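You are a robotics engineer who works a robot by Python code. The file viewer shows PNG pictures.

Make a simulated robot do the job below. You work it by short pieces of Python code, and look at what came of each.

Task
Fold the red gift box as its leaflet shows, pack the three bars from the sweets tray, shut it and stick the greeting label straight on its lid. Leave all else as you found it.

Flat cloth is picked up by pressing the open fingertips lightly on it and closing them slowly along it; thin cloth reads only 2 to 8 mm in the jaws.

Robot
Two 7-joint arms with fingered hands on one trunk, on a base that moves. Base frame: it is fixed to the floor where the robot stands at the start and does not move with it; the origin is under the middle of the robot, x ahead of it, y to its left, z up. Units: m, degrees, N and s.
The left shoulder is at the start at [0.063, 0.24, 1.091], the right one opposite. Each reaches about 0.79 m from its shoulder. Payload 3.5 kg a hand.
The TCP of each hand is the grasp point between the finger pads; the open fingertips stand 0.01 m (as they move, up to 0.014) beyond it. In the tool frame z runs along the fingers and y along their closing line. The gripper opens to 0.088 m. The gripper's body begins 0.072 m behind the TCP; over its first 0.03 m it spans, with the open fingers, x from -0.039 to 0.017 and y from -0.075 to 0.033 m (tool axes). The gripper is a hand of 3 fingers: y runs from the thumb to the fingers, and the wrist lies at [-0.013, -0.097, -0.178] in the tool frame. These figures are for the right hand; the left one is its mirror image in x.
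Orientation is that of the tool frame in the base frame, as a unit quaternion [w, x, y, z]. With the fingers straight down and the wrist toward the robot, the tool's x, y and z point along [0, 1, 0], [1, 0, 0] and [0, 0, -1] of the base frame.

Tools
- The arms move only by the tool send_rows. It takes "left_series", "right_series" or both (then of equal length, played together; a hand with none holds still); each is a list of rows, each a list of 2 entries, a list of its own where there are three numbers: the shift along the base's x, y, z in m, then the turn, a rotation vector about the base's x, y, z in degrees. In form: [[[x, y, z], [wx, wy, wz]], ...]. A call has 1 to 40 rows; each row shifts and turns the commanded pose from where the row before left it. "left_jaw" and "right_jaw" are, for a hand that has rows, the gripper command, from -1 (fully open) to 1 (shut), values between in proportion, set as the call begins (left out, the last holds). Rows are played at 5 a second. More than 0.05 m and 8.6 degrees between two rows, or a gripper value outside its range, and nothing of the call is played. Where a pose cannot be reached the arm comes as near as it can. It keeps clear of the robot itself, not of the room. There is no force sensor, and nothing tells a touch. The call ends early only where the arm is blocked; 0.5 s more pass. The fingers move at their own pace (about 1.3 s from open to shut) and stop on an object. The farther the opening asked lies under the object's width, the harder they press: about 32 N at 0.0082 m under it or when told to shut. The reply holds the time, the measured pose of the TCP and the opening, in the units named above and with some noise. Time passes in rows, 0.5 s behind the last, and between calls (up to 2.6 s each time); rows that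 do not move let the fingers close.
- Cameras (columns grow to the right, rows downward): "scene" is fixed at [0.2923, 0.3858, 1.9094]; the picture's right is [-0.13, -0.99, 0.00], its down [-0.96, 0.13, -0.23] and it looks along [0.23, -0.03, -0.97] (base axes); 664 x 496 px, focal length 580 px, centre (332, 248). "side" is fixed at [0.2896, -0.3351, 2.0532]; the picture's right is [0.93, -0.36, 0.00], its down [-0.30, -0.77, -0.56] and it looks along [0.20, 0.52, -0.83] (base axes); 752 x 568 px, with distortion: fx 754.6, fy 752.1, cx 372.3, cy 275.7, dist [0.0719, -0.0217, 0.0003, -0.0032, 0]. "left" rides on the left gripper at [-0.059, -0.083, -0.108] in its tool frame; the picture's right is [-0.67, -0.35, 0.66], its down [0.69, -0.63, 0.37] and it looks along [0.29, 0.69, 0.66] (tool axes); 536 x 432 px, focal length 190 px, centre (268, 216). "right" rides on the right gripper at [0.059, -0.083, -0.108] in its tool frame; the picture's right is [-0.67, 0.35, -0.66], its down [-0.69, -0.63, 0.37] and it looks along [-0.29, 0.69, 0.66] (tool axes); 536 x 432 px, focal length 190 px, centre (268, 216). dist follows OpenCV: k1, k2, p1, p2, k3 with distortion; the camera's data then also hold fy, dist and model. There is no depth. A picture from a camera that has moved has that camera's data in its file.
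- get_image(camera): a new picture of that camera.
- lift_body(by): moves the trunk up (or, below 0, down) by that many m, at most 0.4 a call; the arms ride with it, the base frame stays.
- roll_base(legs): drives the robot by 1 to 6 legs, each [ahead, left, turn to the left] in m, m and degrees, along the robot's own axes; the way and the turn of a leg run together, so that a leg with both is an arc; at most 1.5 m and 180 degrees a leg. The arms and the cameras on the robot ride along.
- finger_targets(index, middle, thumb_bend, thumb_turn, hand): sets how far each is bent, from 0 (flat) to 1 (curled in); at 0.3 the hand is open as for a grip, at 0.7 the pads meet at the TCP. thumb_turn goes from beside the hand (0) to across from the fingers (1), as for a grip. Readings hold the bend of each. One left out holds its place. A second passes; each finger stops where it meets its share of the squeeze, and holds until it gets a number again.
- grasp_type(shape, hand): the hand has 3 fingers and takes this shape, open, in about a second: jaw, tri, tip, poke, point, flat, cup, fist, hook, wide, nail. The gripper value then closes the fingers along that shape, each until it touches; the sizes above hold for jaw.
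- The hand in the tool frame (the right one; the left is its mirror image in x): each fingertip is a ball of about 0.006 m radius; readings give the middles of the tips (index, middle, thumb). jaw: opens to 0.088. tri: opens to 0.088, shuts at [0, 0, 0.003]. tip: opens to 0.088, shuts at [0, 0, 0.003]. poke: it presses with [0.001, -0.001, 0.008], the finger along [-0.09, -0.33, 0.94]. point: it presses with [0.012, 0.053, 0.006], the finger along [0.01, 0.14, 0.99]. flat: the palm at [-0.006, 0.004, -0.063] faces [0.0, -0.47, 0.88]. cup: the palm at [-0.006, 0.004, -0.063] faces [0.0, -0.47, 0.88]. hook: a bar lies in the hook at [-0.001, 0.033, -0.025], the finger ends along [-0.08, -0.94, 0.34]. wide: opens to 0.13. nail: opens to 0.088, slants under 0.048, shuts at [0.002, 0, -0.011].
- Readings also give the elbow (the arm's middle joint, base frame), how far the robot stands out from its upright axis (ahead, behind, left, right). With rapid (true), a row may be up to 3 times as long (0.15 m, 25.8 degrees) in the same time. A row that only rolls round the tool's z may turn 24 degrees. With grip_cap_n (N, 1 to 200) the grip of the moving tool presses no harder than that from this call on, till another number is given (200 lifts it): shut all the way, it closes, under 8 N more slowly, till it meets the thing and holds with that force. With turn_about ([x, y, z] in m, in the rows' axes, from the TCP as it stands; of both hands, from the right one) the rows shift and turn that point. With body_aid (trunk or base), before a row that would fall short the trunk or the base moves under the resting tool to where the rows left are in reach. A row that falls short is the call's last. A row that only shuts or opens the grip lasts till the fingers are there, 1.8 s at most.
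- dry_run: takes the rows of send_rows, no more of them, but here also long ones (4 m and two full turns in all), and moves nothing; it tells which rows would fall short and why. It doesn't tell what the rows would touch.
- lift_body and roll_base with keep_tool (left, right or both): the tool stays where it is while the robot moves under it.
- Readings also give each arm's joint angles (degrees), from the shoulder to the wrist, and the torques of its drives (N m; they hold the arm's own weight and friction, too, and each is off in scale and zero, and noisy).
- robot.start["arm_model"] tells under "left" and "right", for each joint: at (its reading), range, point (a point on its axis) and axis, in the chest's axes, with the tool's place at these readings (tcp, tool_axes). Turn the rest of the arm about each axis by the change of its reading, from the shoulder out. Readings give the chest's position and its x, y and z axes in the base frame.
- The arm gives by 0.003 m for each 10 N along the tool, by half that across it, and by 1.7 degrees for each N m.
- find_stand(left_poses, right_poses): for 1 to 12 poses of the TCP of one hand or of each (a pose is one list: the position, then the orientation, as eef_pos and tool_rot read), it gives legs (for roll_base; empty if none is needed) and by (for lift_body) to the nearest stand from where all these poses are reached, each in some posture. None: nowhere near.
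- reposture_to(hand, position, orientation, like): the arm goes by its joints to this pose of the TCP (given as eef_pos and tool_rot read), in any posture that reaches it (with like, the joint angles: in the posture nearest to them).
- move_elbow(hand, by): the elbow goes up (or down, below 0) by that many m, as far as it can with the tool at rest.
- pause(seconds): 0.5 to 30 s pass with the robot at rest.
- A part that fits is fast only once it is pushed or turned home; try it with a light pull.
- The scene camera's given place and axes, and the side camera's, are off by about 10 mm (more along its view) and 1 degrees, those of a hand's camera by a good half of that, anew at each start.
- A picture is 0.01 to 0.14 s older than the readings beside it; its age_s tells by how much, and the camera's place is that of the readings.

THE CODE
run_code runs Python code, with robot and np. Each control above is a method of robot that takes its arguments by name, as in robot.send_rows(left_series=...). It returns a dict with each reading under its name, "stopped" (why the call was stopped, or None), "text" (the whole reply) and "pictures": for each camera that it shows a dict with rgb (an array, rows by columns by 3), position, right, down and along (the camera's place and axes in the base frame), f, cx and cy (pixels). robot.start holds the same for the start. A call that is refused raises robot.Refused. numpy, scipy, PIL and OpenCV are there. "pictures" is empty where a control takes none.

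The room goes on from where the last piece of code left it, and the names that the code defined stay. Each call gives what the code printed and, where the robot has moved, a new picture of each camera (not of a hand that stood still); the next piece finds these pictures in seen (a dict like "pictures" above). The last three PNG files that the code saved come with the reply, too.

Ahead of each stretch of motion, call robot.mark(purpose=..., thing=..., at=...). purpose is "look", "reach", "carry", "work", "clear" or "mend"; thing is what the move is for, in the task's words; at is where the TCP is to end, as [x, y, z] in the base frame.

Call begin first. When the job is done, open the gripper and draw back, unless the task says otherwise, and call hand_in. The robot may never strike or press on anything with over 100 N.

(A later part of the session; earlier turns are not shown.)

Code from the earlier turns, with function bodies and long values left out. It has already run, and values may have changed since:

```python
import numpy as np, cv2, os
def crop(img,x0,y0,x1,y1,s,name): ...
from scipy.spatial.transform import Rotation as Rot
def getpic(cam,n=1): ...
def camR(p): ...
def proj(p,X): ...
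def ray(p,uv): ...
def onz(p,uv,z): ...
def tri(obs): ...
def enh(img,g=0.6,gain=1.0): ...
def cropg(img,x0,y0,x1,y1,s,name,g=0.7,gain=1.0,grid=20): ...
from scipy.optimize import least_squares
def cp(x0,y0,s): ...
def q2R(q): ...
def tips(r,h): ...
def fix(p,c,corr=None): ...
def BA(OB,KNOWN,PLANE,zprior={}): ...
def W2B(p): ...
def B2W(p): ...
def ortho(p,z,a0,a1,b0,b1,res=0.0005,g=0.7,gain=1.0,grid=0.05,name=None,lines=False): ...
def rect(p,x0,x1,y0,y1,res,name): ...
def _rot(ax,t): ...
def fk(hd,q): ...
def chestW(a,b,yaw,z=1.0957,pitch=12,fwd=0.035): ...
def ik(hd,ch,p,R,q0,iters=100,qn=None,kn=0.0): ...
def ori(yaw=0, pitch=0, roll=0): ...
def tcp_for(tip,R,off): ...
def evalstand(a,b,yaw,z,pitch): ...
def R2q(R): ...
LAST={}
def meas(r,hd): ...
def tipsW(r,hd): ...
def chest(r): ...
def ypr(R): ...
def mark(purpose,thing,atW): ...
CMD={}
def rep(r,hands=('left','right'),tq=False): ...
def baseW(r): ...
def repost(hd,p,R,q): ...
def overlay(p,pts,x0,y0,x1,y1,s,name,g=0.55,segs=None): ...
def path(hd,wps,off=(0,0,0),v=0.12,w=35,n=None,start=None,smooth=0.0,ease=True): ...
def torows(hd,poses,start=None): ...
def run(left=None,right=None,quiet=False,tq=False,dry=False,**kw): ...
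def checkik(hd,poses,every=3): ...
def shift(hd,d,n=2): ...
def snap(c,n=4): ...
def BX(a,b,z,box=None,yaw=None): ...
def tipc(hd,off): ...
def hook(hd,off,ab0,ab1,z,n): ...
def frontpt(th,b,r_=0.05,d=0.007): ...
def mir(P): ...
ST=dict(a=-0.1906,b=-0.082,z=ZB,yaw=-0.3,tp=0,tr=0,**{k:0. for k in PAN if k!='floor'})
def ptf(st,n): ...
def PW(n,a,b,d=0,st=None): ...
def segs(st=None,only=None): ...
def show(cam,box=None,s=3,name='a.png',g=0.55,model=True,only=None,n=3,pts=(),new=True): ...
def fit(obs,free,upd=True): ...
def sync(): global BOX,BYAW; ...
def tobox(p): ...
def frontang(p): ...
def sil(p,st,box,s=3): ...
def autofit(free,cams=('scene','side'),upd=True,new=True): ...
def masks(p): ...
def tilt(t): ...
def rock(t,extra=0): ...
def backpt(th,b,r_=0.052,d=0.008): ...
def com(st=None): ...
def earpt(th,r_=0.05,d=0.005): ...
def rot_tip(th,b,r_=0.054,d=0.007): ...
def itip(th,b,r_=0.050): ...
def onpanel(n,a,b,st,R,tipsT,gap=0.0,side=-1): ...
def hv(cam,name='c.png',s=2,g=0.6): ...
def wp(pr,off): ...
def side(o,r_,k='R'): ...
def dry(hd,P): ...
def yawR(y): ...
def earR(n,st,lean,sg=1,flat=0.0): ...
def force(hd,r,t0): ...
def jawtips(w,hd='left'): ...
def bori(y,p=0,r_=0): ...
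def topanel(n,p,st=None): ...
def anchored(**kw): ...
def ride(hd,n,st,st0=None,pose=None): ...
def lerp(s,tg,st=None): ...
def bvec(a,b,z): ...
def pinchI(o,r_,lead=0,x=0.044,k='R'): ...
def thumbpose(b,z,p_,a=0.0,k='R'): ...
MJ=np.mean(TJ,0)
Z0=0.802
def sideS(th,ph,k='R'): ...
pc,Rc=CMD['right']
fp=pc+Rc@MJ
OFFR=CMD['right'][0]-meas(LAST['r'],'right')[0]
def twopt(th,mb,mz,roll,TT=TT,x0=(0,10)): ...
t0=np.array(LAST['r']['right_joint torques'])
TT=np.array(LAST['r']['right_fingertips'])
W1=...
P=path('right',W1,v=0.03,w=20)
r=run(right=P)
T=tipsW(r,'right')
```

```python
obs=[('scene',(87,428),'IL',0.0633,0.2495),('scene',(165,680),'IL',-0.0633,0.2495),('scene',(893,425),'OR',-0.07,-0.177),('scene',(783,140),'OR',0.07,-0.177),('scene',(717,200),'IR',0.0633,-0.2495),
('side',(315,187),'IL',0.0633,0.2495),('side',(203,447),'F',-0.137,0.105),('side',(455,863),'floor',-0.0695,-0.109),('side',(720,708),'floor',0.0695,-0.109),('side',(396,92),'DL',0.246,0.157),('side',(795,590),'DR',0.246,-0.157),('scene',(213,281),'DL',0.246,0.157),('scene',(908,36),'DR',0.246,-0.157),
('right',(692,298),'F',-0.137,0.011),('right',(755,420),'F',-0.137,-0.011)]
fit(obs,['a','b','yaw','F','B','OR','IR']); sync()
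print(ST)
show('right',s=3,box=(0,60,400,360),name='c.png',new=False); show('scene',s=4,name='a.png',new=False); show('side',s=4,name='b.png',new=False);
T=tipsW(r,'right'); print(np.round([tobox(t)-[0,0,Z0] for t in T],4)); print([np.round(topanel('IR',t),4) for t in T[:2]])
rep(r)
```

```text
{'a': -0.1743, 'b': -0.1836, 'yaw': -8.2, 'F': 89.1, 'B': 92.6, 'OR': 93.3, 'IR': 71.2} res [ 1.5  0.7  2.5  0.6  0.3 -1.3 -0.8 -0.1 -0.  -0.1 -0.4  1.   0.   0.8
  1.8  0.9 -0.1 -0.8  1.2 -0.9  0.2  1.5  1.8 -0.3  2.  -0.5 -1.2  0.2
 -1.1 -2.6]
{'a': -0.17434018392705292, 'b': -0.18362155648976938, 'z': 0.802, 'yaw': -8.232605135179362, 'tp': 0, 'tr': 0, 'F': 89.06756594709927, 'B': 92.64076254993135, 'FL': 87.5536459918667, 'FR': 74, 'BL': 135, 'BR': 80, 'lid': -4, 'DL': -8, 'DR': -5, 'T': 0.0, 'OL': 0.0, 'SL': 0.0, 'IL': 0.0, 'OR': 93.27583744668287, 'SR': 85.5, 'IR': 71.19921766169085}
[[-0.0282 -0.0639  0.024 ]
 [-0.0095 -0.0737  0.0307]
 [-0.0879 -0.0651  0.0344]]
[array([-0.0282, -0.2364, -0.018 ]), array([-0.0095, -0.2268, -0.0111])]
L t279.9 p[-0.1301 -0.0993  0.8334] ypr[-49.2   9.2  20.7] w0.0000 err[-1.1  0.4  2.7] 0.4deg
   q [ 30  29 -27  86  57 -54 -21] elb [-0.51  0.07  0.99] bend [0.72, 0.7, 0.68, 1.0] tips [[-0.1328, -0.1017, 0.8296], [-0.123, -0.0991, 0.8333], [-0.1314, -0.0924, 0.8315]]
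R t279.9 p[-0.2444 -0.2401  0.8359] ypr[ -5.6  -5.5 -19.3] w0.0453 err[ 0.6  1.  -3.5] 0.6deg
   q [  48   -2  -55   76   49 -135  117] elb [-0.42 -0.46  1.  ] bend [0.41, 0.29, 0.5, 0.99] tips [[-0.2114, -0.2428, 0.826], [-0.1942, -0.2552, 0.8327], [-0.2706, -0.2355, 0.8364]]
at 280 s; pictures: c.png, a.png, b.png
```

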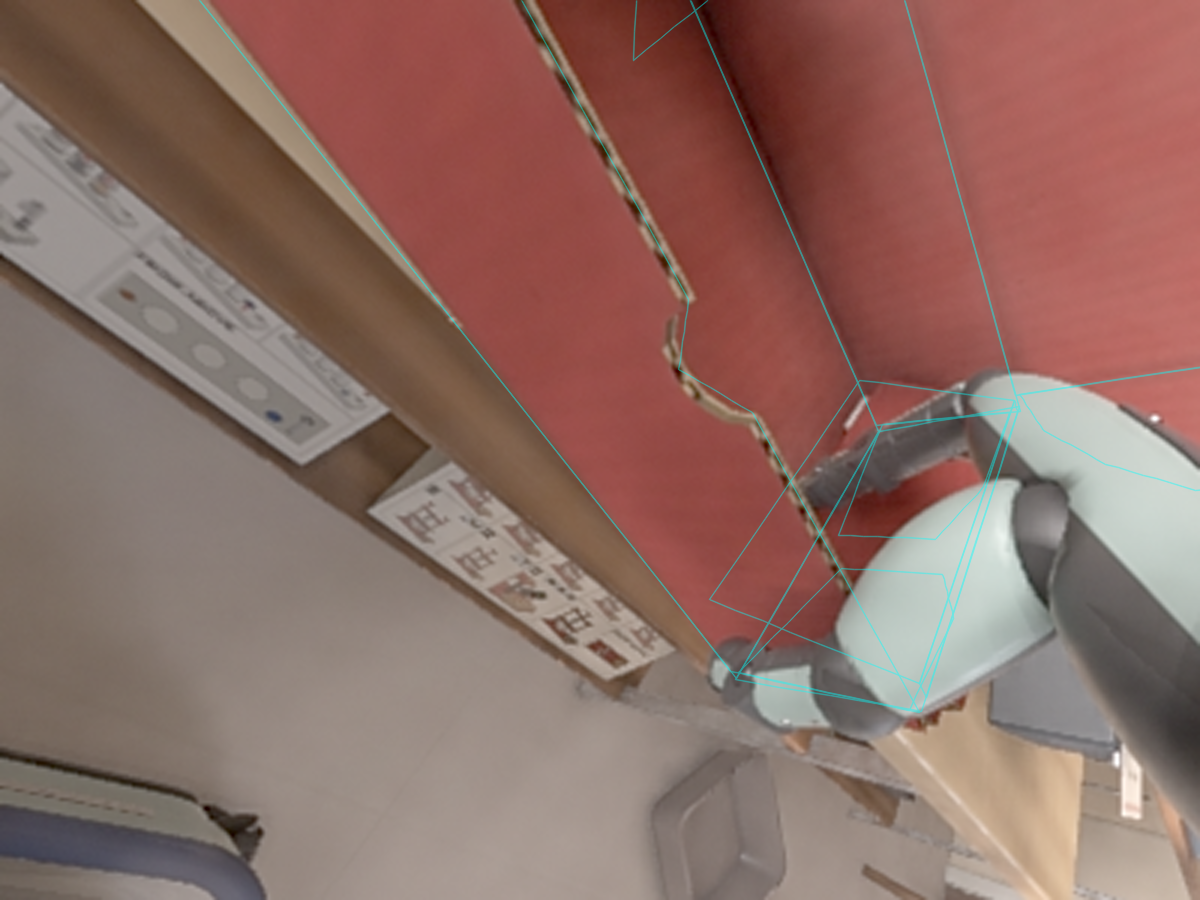

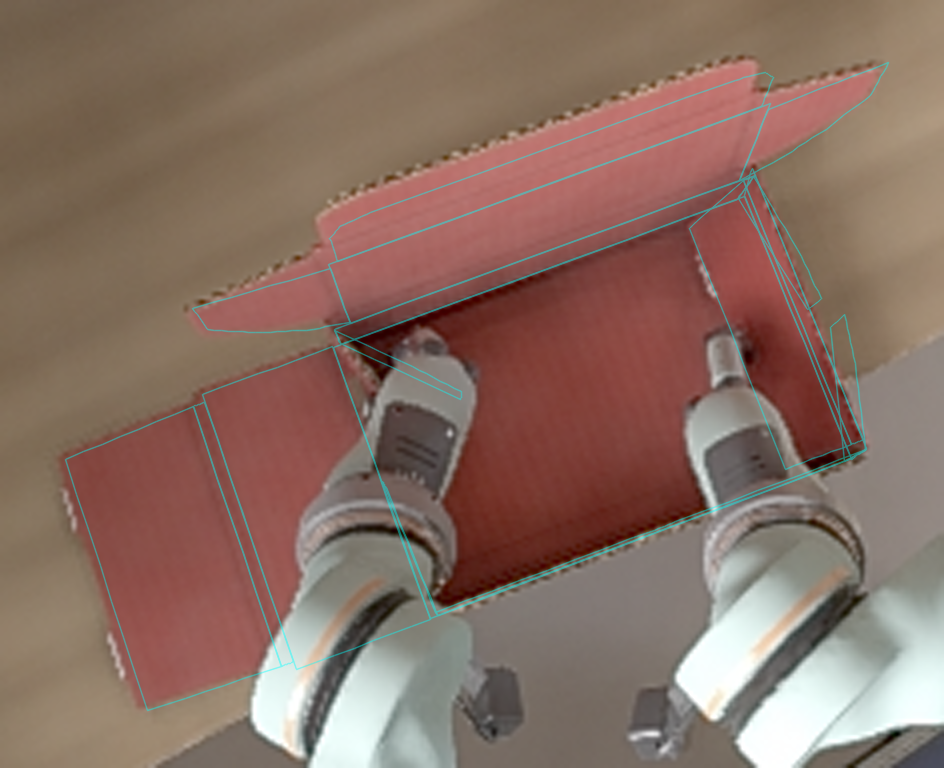

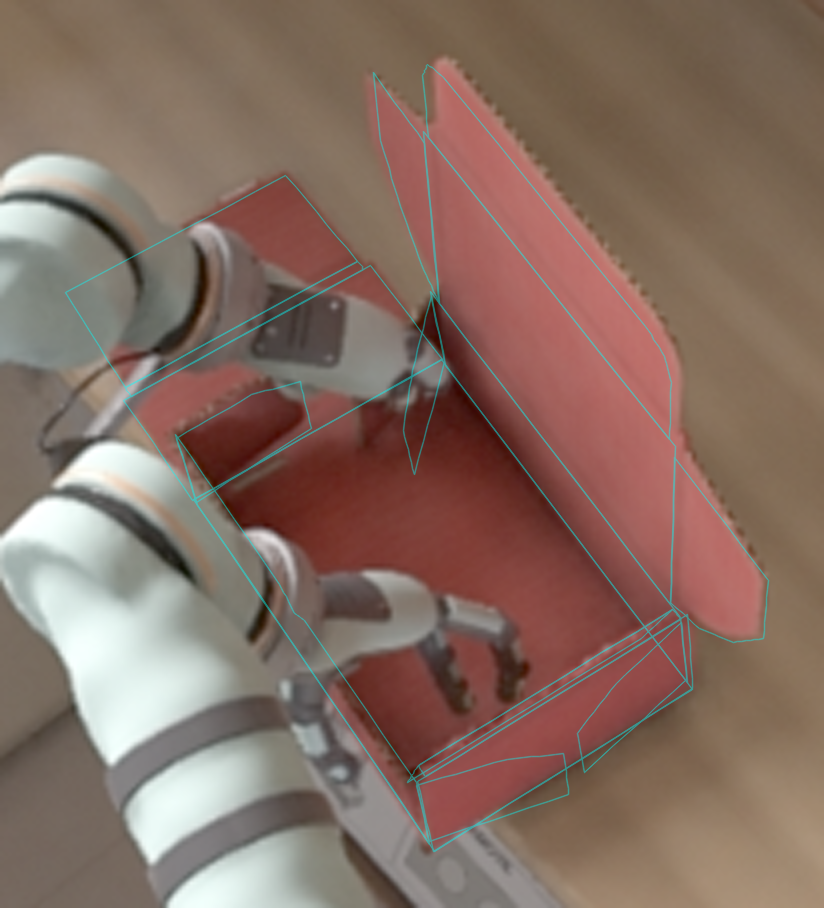

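```python
ST.update(sideS(91,249)); ST.update(FR=88,BR=88,BL=105)
def leanR(psi,lean,p0=0): return Rot.from_rotvec(-np.radians(lean)*bvec(1,0,0)).as_matrix()@bori(psi,p0)
print(ypr(leanR(3,19,-5)),ypr(leanR(88,10)))
T=tipsW(r,'right'); print([np.round(topanel('IR',t),4) for t in T[:2]])
def sw(psi,lean,w=0.088,p0=0,st={},x=0.042,gap=0.0025,a=-0.012):
    p,R=onpanel('IR',a,-0.183-x,st,leanR(psi,lean,p0),jawtips(w,'right')[0],gap=gap); return p+OFFR,R
W1=[sw(6,18,p0=-4,x=0.047,a=-0.011),sw(25,15,p0=-2,x=0.044),sw(48,13,x=0.042),sw(72,11,x=0.041)]
for p,R in [CMD['right']]+W1:
    f,t=jawtips(0.088,'right'); print(ypr(R),np.round([tobox(p-OFFR+R@x)-[0,0,Z0] for x in f+[t]],4).tolist(),'prox',np.round(tobox(p-OFFR+R@[0,-0.05,-0.06])-[0,0,Z0],3))
P=path('right',W1[:1],n=2); P+=path('right',W1[1:],start=P[-1],w=30,v=0.1); print(len(P)); checkik('right',P)
d=robot.dry_run(right_series=torows('right',P)); print(d['text'][:200])
```

```text
[ -5.1  -6.  -19. ] [ 79.8 -10.   -0.3]
[array([-0.0282, -0.2386, -0.0194]), array([-0.0095, -0.2289, -0.0126])]
[ -5.9  -5.9 -19. ] [[-0.0122, -0.0614, 0.0248], [-0.0116, -0.0746, 0.0293], [-0.1113, -0.0663, 0.0381]] prox [-0.106 -0.046  0.095]
[ -1.9  -5.9 -17.9] [[-0.0117, -0.0641, 0.0285], [-0.0103, -0.0773, 0.0328], [-0.1103, -0.0759, 0.0418]] prox [-0.106 -0.057  0.1  ]
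[ 17.5  -8.5 -13.6] [[-0.015, -0.0659, 0.0317], [-0.009, -0.0781, 0.035], [-0.1034, -0.1096, 0.0491]] prox [-0.101 -0.093  0.108]
[40.5 -9.7 -8.7] [[-0.0172, -0.0693, 0.0337], [-0.0068, -0.0785, 0.0359], [-0.0804, -0.1445, 0.0532]] prox [-0.08  -0.131  0.113]
[ 64.1 -10.5  -3.4] [[-0.0187, -0.074, 0.0346], [-0.0053, -0.0783, 0.0354], [-0.0448, -0.1685, 0.055]] prox [-0.045 -0.157  0.115]
16
right ik err 0.0000 margin 22 [  47.   -1.  -56.   78.   50. -134.  115.] end [ 52.  32. -60.  95.  72. -76.  28.] elbow [-0.37 -0.62  1.06]
every row is in reach
right fingertips at the last pose, as now bent (base frame): [[0.418, 0.227, 0.837], [0.431, 0.245, 0.839], [0.414, 0.169, 0.853]]
at 280 s; pictures: scene, side
```

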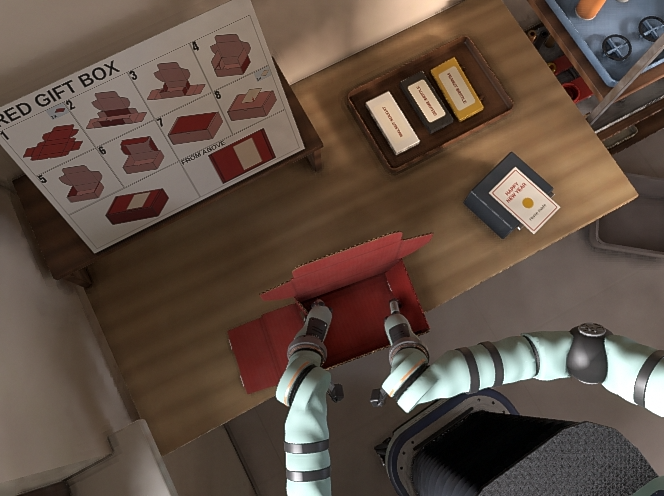

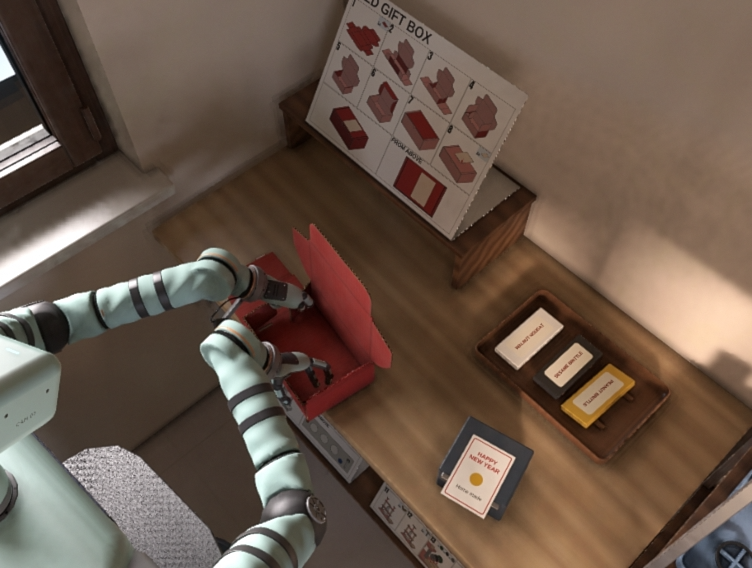

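```python
W1=[sw(6,18,p0=-4,x=0.049,a=-0.011,gap=0.0048),sw(25,15,p0=-2,x=0.047,gap=0.0048),sw(48,13,x=0.046,gap=0.0048),sw(72,11,x=0.045,gap=0.0048)]
P=path('right',W1[:1],n=2); P+=path('right',W1[1:],start=P[-1],w=30,v=0.1)
mark('work','red gift box: right double wall',P[-1][0])
r=run(right=P,right_jaw=-1); print(r['right_fingertips'])
T=tipsW(r,'right'); print(np.round([tobox(t)-[0,0,Z0] for t in T],4))
show('right',box=(100,60,450,360),s=3,name='c.png'); show('scene',s=4,name='a.png'); show('side',s=4,name='b.png');
```

```text
R t283.7 p[-0.2182 -0.2972  0.8458] ypr[64.2 -9.8 -3.7] w0.0870 err[ 2.6  0.6 -3.5] 0.7deg
   q [ 52  32 -61  94  71 -74  28] elb [-0.37 -0.62  1.06] bend [0.32, 0.3, 0.3, 0.97] tips [[-0.2027, -0.2546, 0.8347], [-0.188, -0.2576, 0.835], [-0.2404, -0.3418, 0.8531]]
[[0.0053, 0.0463, 0.0029], [-0.0092, 0.05, 0.0029], [0.0001, -0.0504, 0.0013]]
[[-0.0179 -0.0743  0.0327]
 [-0.0029 -0.0752  0.033 ]
 [-0.0427 -0.166   0.0511]]
at 284 s; pictures: scene, right, side, c.png, a.png, b.png
```

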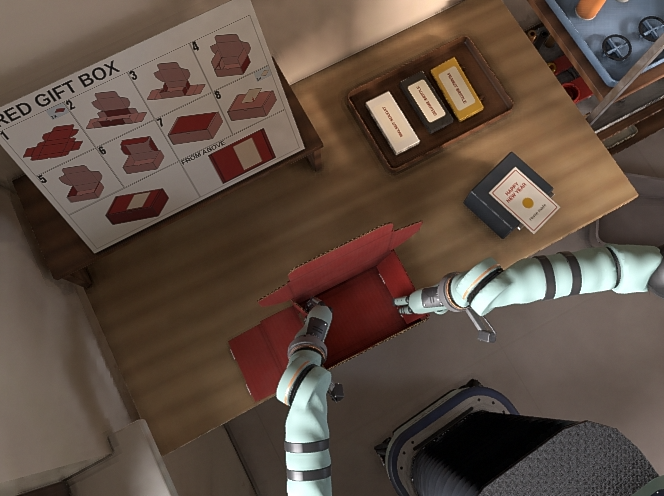

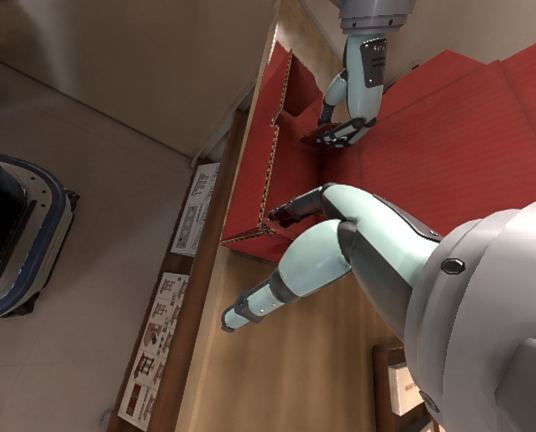

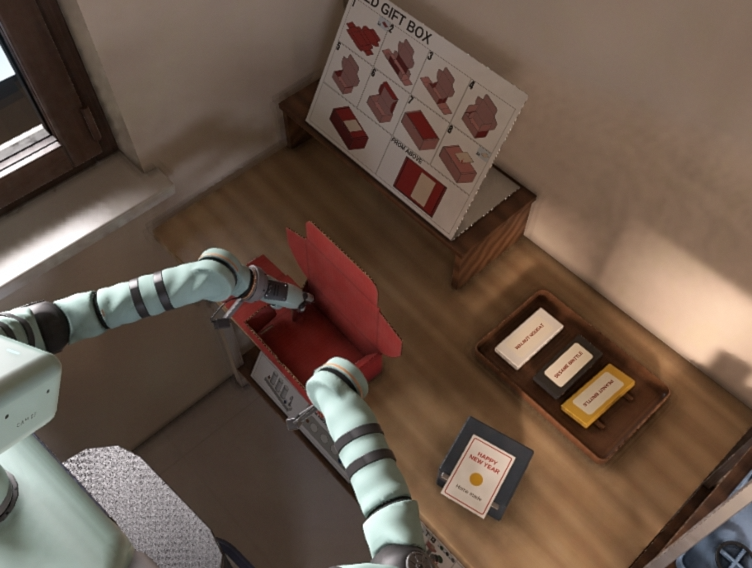

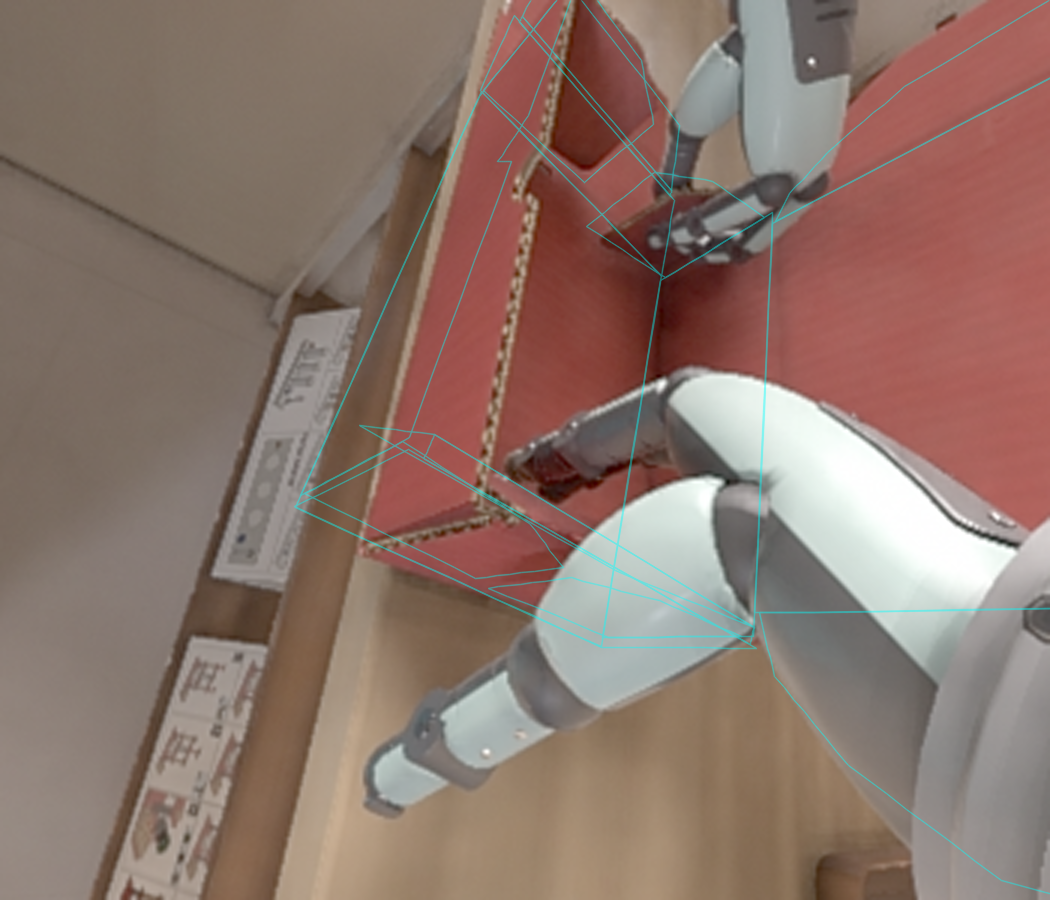

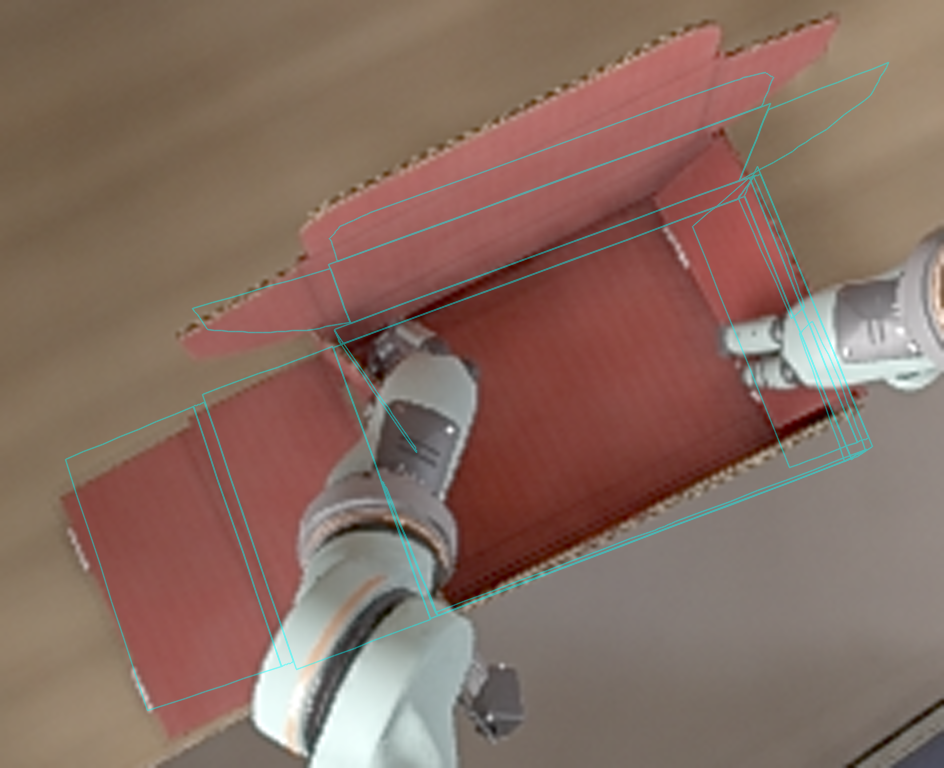

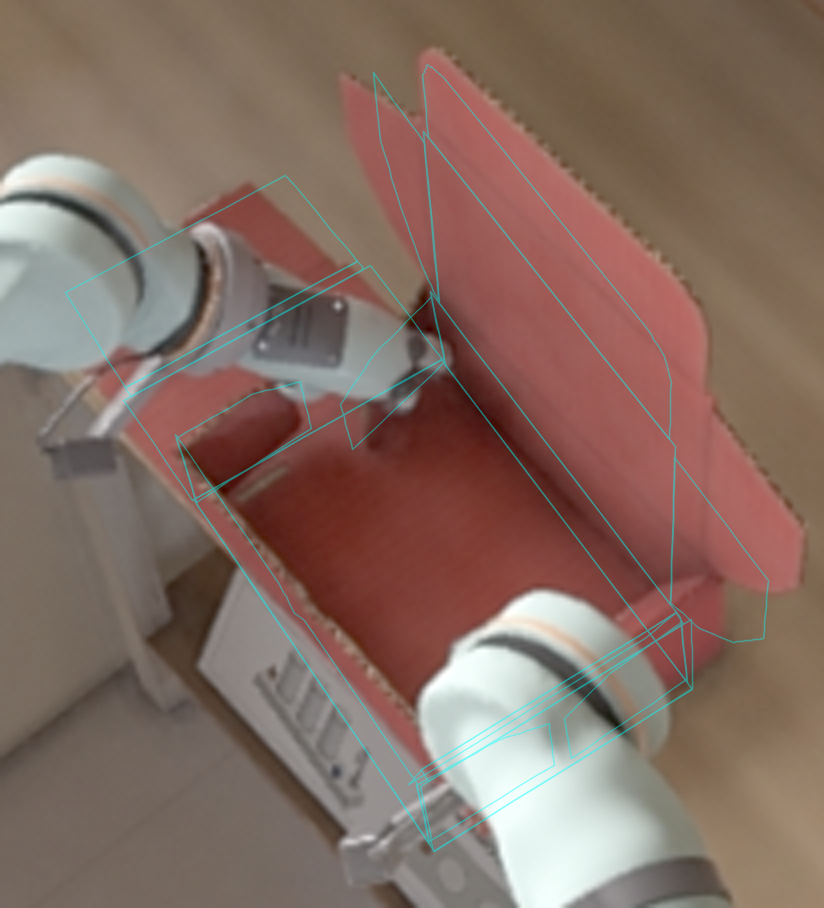

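```python
obs=[('scene',(61,498),'IL',0.0633,0.2495),('scene',(167,738),'IL',-0.0633,0.2495),('scene',(866,400),'OR',-0.07,-0.177),('scene',(722,130),'OR',0.07,-0.177),('scene',(653,205),'IR',0.0633,-0.2495),
('side',(250,183),'IL',0.0633,0.2495),('side',(180,445),'F',-0.137,0.105),('side',(724,645),'floor',0.0695,-0.109),('side',(341,75),'DL',0.246,0.157),('side',(803,523),'DR',0.246,-0.157),('scene',(177,334),'DL',0.246,0.157),('scene',(838,16),'DR',0.246,-0.157),
('right',(545,152),'F',-0.137,0.011),('right',(532,198),'F',-0.137,-0.011),('right',(480,505),'F',-0.137,-0.105),('right',(362,552),'floor',-0.0695,-0.109)]
fit(obs,['a','b','yaw','F','B','OR','IR']); ST['SR']=ST['IR']=(ST['SR']+ST['IR'])/2; fit(obs,['a','b','yaw','F','B','OR','IR']); sync()
print(ST)
show('right',box=(100,60,450,360),s=3,name='c.png',new=False); show('scene',s=4,name='a.png',new=False); show('side',s=4,name='b.png',new=False);
T=tipsW(r,'right'); print(np.round([tobox(t)-[0,0,Z0] for t in T],4)); print([np.round(topanel('IR',t),4) for t in T[:2]])
print(np.round([tobox(t)-[0,0,Z0] for t in tipsW(r,'left')],4))
```

```text
{'a': -0.163, 'b': -0.1831, 'yaw': -1.8, 'F': 87.7, 'B': 93.4, 'OR': 90.3, 'IR': 74.1} res [-0.1  0.   1.   0.3 -0.6 -1.9 -0.6 -0.3 -0.5 -1.3 -0.4 -0.6 -0.3  0.4
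 -1.2  0.3  0.8 -1.8  0.2  1.2  0.1  0.6  0.6  0.  -0.3 -1.1  0.9  1.1
  0.  -0.7 -1.3  0.3]
{'a': -0.163, 'b': -0.1831, 'yaw': -1.8, 'F': 87.7, 'B': 93.4, 'OR': 90.3, 'IR': 76.5} res [-0.1  0.   1.   0.3 -0.6 -1.9 -0.6 -0.3 -0.5 -1.3 -0.4 -0.6 -0.3  0.4
 -1.2  0.3  0.8 -1.8  0.2  1.2  0.1  0.6  0.6  0.  -0.3 -1.1  0.9  1.1
  0.  -0.7 -1.3  0.3]
{'a': -0.16304378212548712, 'b': -0.1830703164505773, 'z': 0.802, 'yaw': -1.7777355640984567, 'tp': 0, 'tr': 0, 'F': 87.69986361993347, 'B': 93.36378031968114, 'FL': 87.5536459918667, 'FR': 88, 'BL': 105, 'BR': 88, 'lid': -4, 'DL': -8, 'DR': -5, 'T': 0.0, 'OL': 0.0, 'SL': 0.0, 'IL': 0.0, 'OR': 90.31167802273586, 'SR': 76.57175046943586, 'IR': 76.48138779488394}
[[-0.0374 -0.0727  0.0327]
 [-0.0226 -0.0753  0.033 ]
 [-0.0724 -0.1611  0.0511]]
[array([-0.0374, -0.2293, -0.0105]), array([-0.0226, -0.2278, -0.0083])]
[[0.0279 0.0815 0.0273]
 [0.0416 0.0878 0.033 ]
 [0.027  0.0924 0.0292]]
at 284 s; pictures: c.png, a.png, b.png
```

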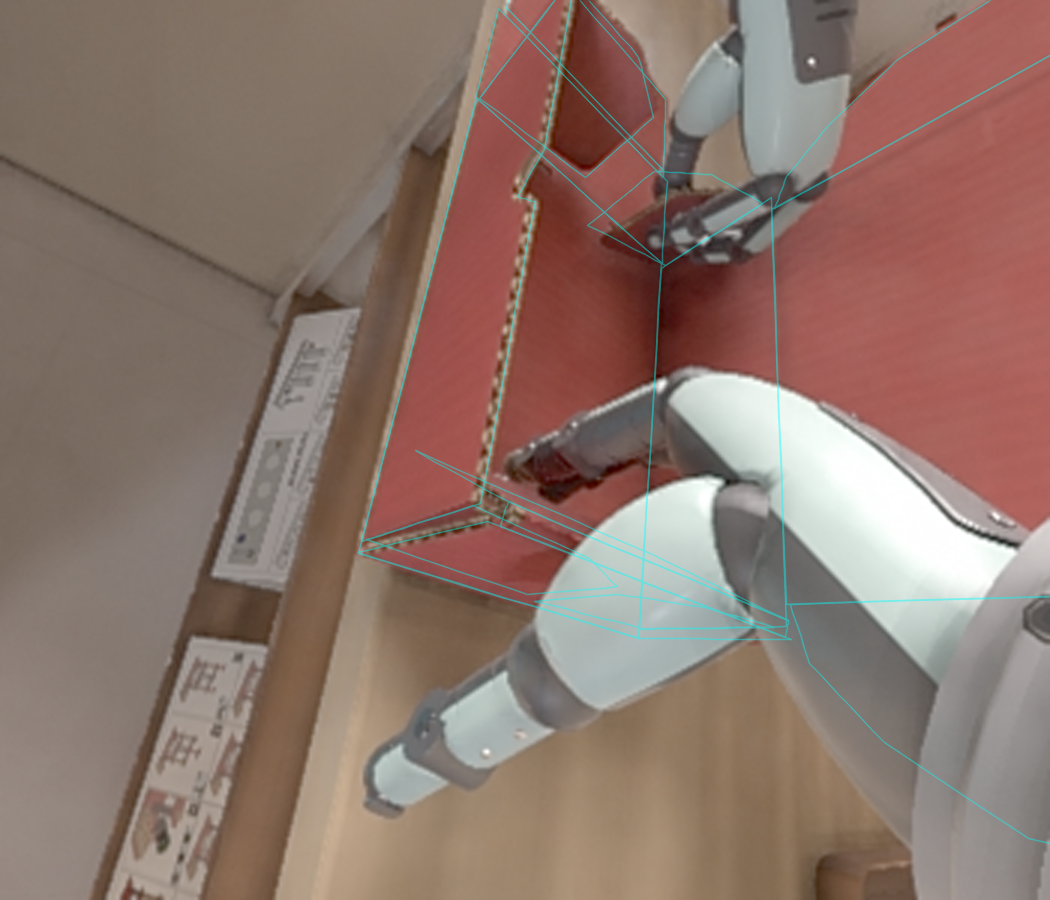

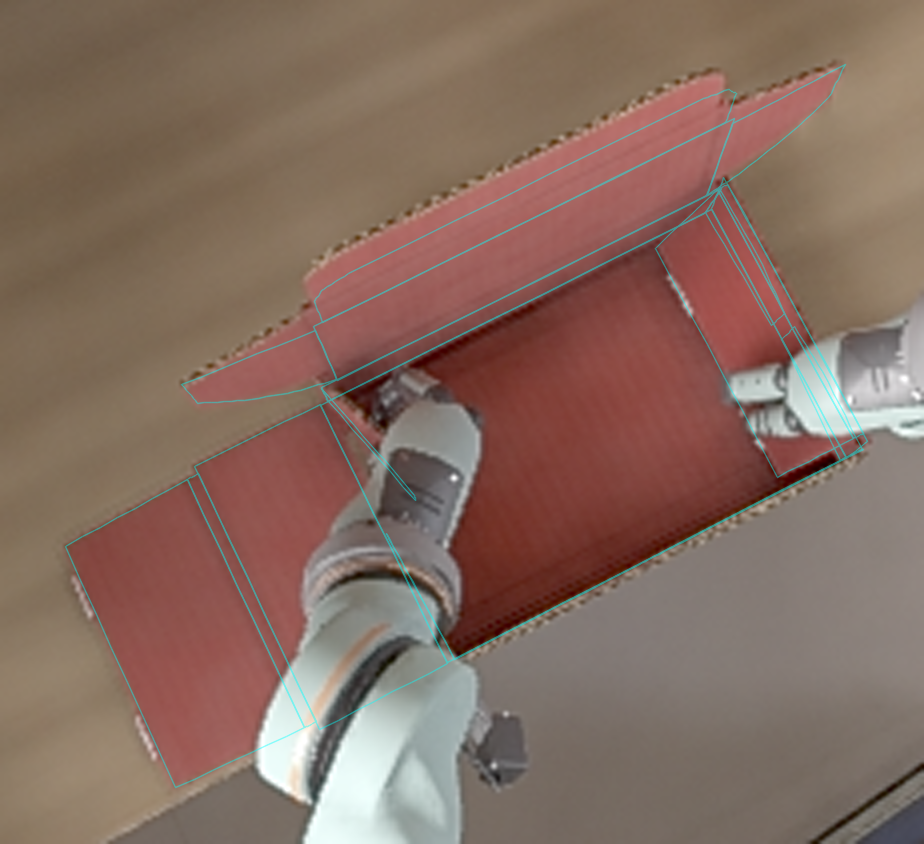

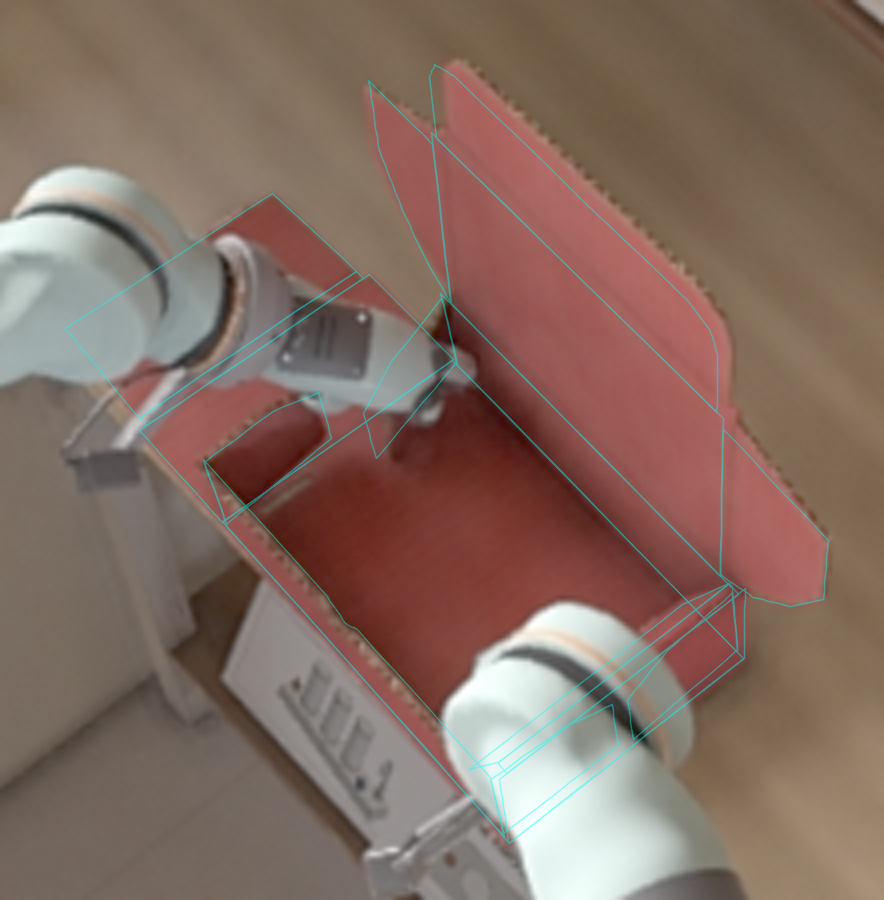

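```python
def jv(w): return float(np.clip(1-2*w/0.088,-1,1))
OFFR=CMD['right'][0]-meas(LAST['r'],'right')[0]
P=[sw(psi,ln,w=w_,x=0.045,a=-0.029,gap=0.0015) for psi,ln,w_ in [(72,10,0.066),(78,9,0.052),(83,8,0.040),(87,7,0.033),(89,7,0.033)]]
print([np.round(np.array(x),3).tolist() for x in torows('right',P)])
r=run(right=P,right_jaw=jv(0.033),grip_cap_n=200)
T=tipsW(r,'right'); print(np.round([tobox(t)-[0,0,Z0] for t in T],4))
show('right',box=(100,60,450,360),s=3,name='c.png'); show('scene',s=4,name='a.png'); show('side',s=4,name='b.png');
```

```text
[[[0.006, 0.01, -0.001], [0.961, 0.279, 6.455]], [[0.003, 0.006, -0.002], [0.613, 1.266, 5.918]], [[0.002, 0.006, -0.001], [0.697, 1.029, 4.945]], [[0.001, 0.003, -0.001], [0.769, 0.825, 3.966]], [[0.001, -0.0, -0.0], [-0.081, 0.23, 1.985]]]
R t285.2 p[-0.1983 -0.2775  0.8405] ypr[87.4 -7.  -0.1] w0.0533 err[ 1.6  1.5 -3.9] 0.2deg
   q [ 56  27 -59  78  93 -70 -13] elb [-0.36 -0.59  1.07] bend [0.4, 0.38, 0.53, 1.0] tips [[-0.2017, -0.2392, 0.8329], [-0.1881, -0.2382, 0.8324], [-0.1995, -0.3019, 0.8409]]
[[-0.0369 -0.0573  0.0309]
 [-0.0233 -0.0559  0.0304]
 [-0.0327 -0.1199  0.0389]]
at 285 s; pictures: scene, right, side, c.png, a.png, b.png
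```

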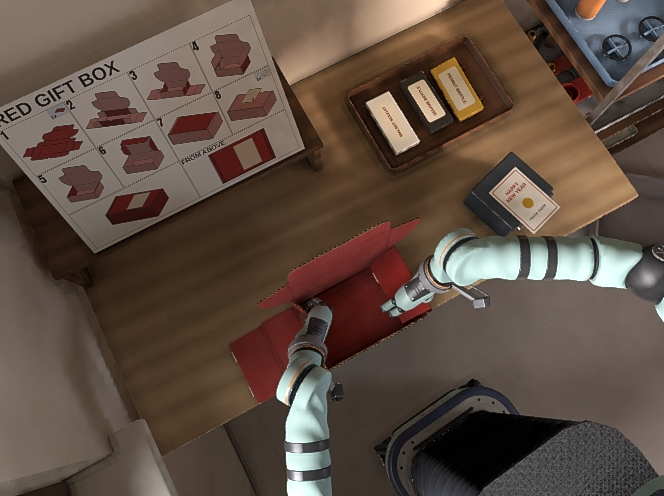

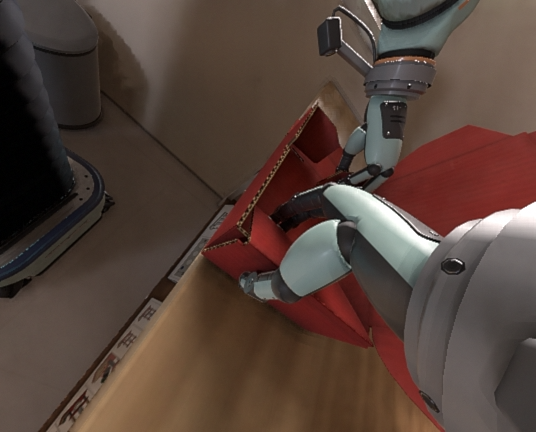

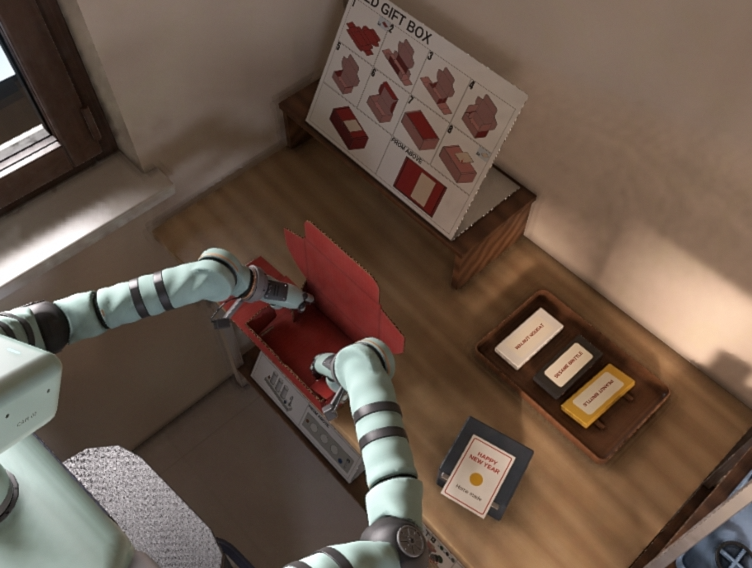

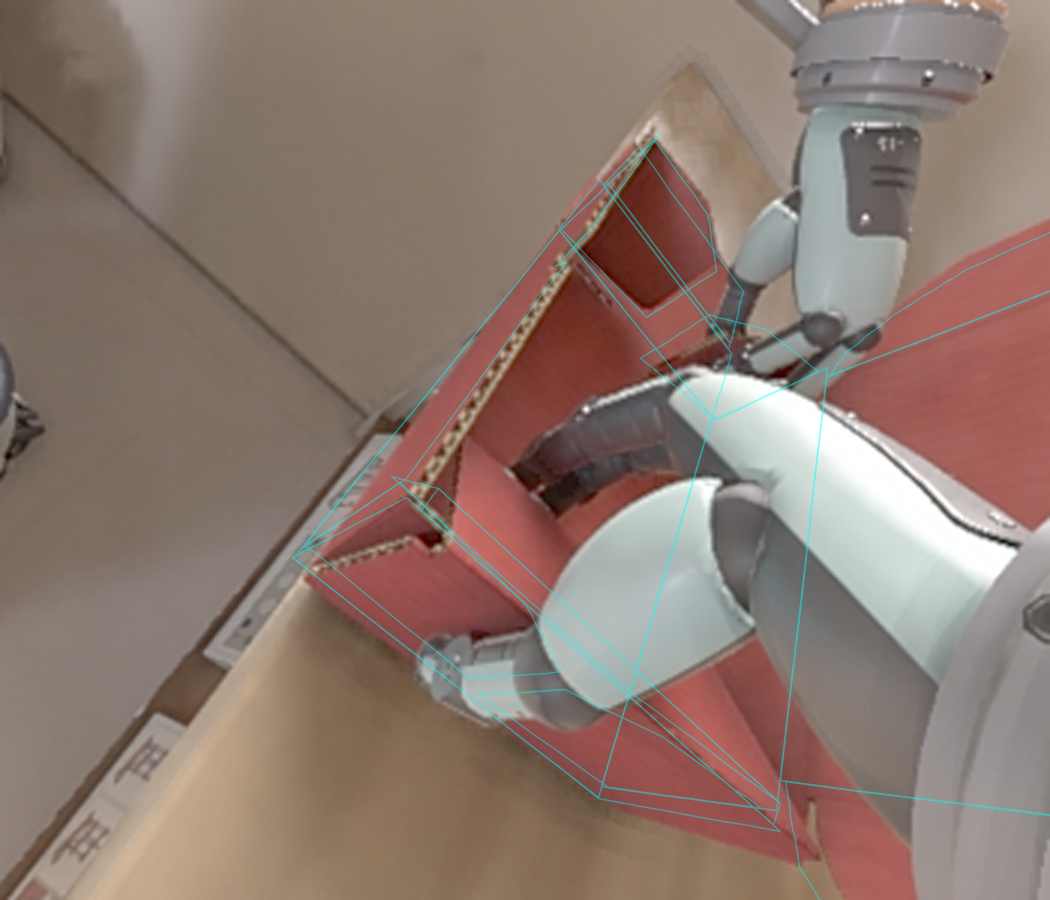

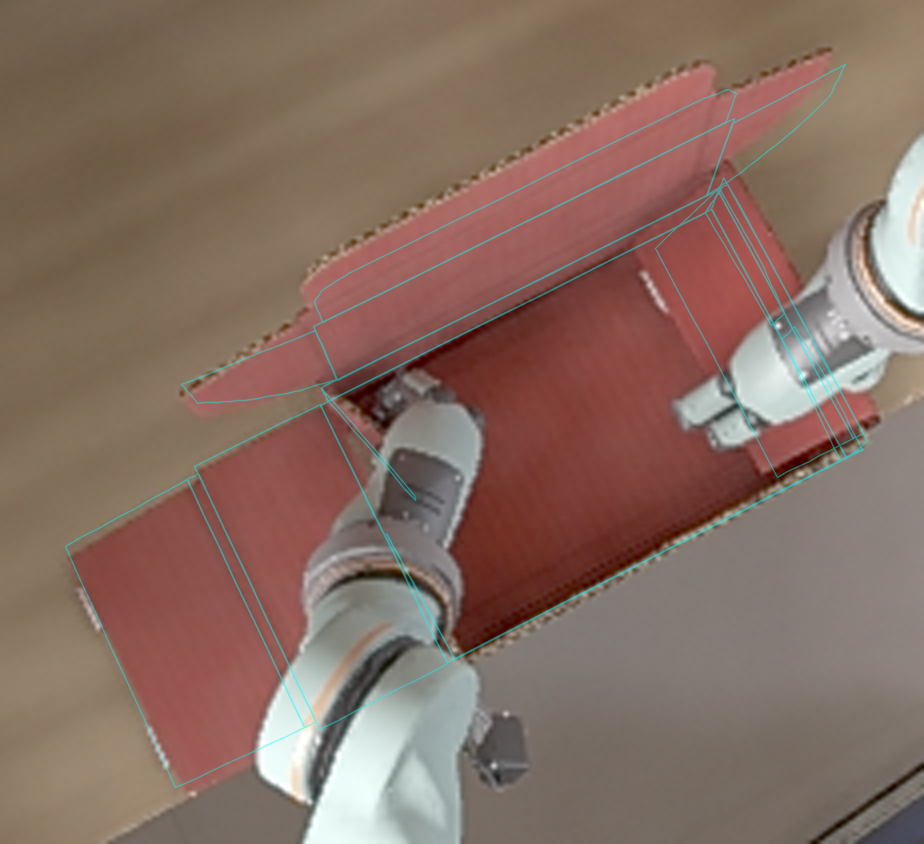

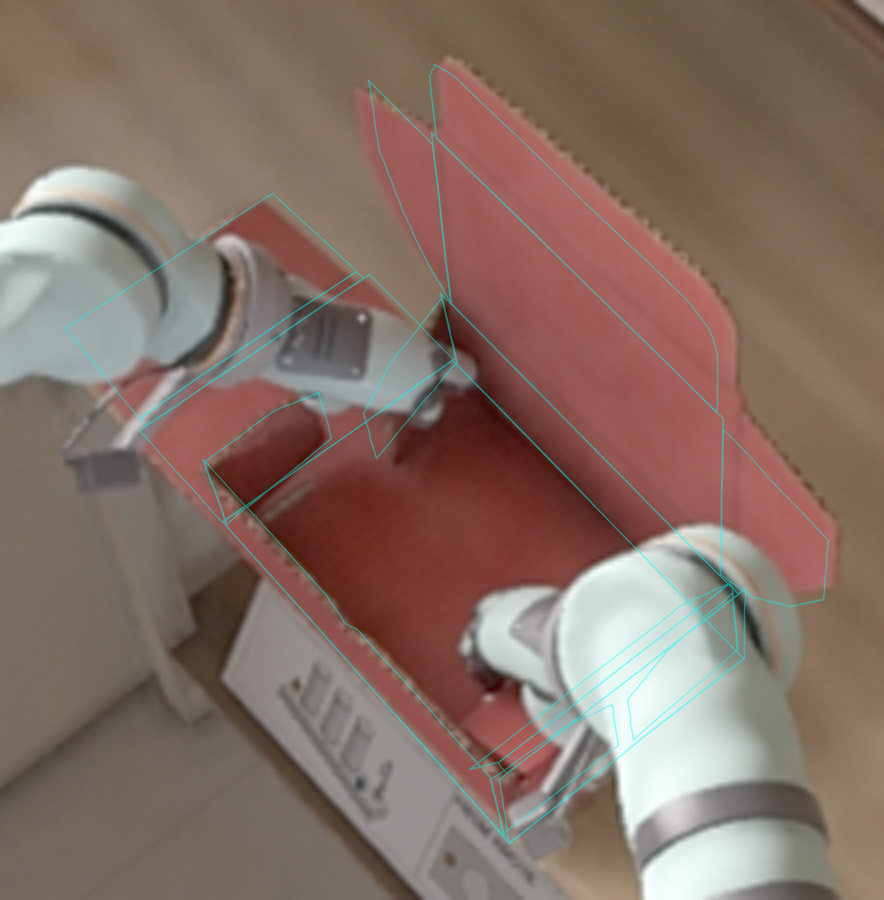

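```python
pc,Rc=CMD['right']
P=path('right',[(pc+bvec(0,-0.016,-0.001),bori(90,-3))],n=4,ease=False); P+=[P[-1]]*3
t0=np.array(LAST['r']['right_joint torques'])
r=run(right=P,right_jaw=1,grip_cap_n=25); print(r['right_fingertips'],force('right',r,t0))
T=tipsW(r,'right'); print(np.round([tobox(t)-[0,0,Z0] for t in T],4))
ST.update(sideS(90,270))
show('right',box=(100,60,450,360),s=3,name='c.png'); show('scene',s=4,name='a.png'); show('side',s=4,name='b.png');
```

```text
R t287.1 p[-0.1988 -0.2915  0.8387] ypr[88.2 -3.6 -0.1] w0.0485 err[ 1.7  3.5 -4.7] 0.6deg
   q [ 53  30 -57  79  94 -68 -18] elb [-0.37 -0.61  1.06] bend [0.39, 0.4, 0.55, 1.0] tips [[-0.2016, -0.2516, 0.8331], [-0.1874, -0.2537, 0.8333], [-0.1985, -0.3109, 0.8391]]
[[0.0041, 0.0401, 0.0031], [-0.0102, 0.0384, 0.003], [-0.0009, -0.0194, 0.0008]] [-4.3 -5.7  2. ]
[[-0.0365 -0.0696  0.0311]
 [-0.0222 -0.0714  0.0313]
 [-0.0315 -0.1289  0.0371]]
at 287 s; pictures: scene, right, side, c.png, a.png, b.png
```

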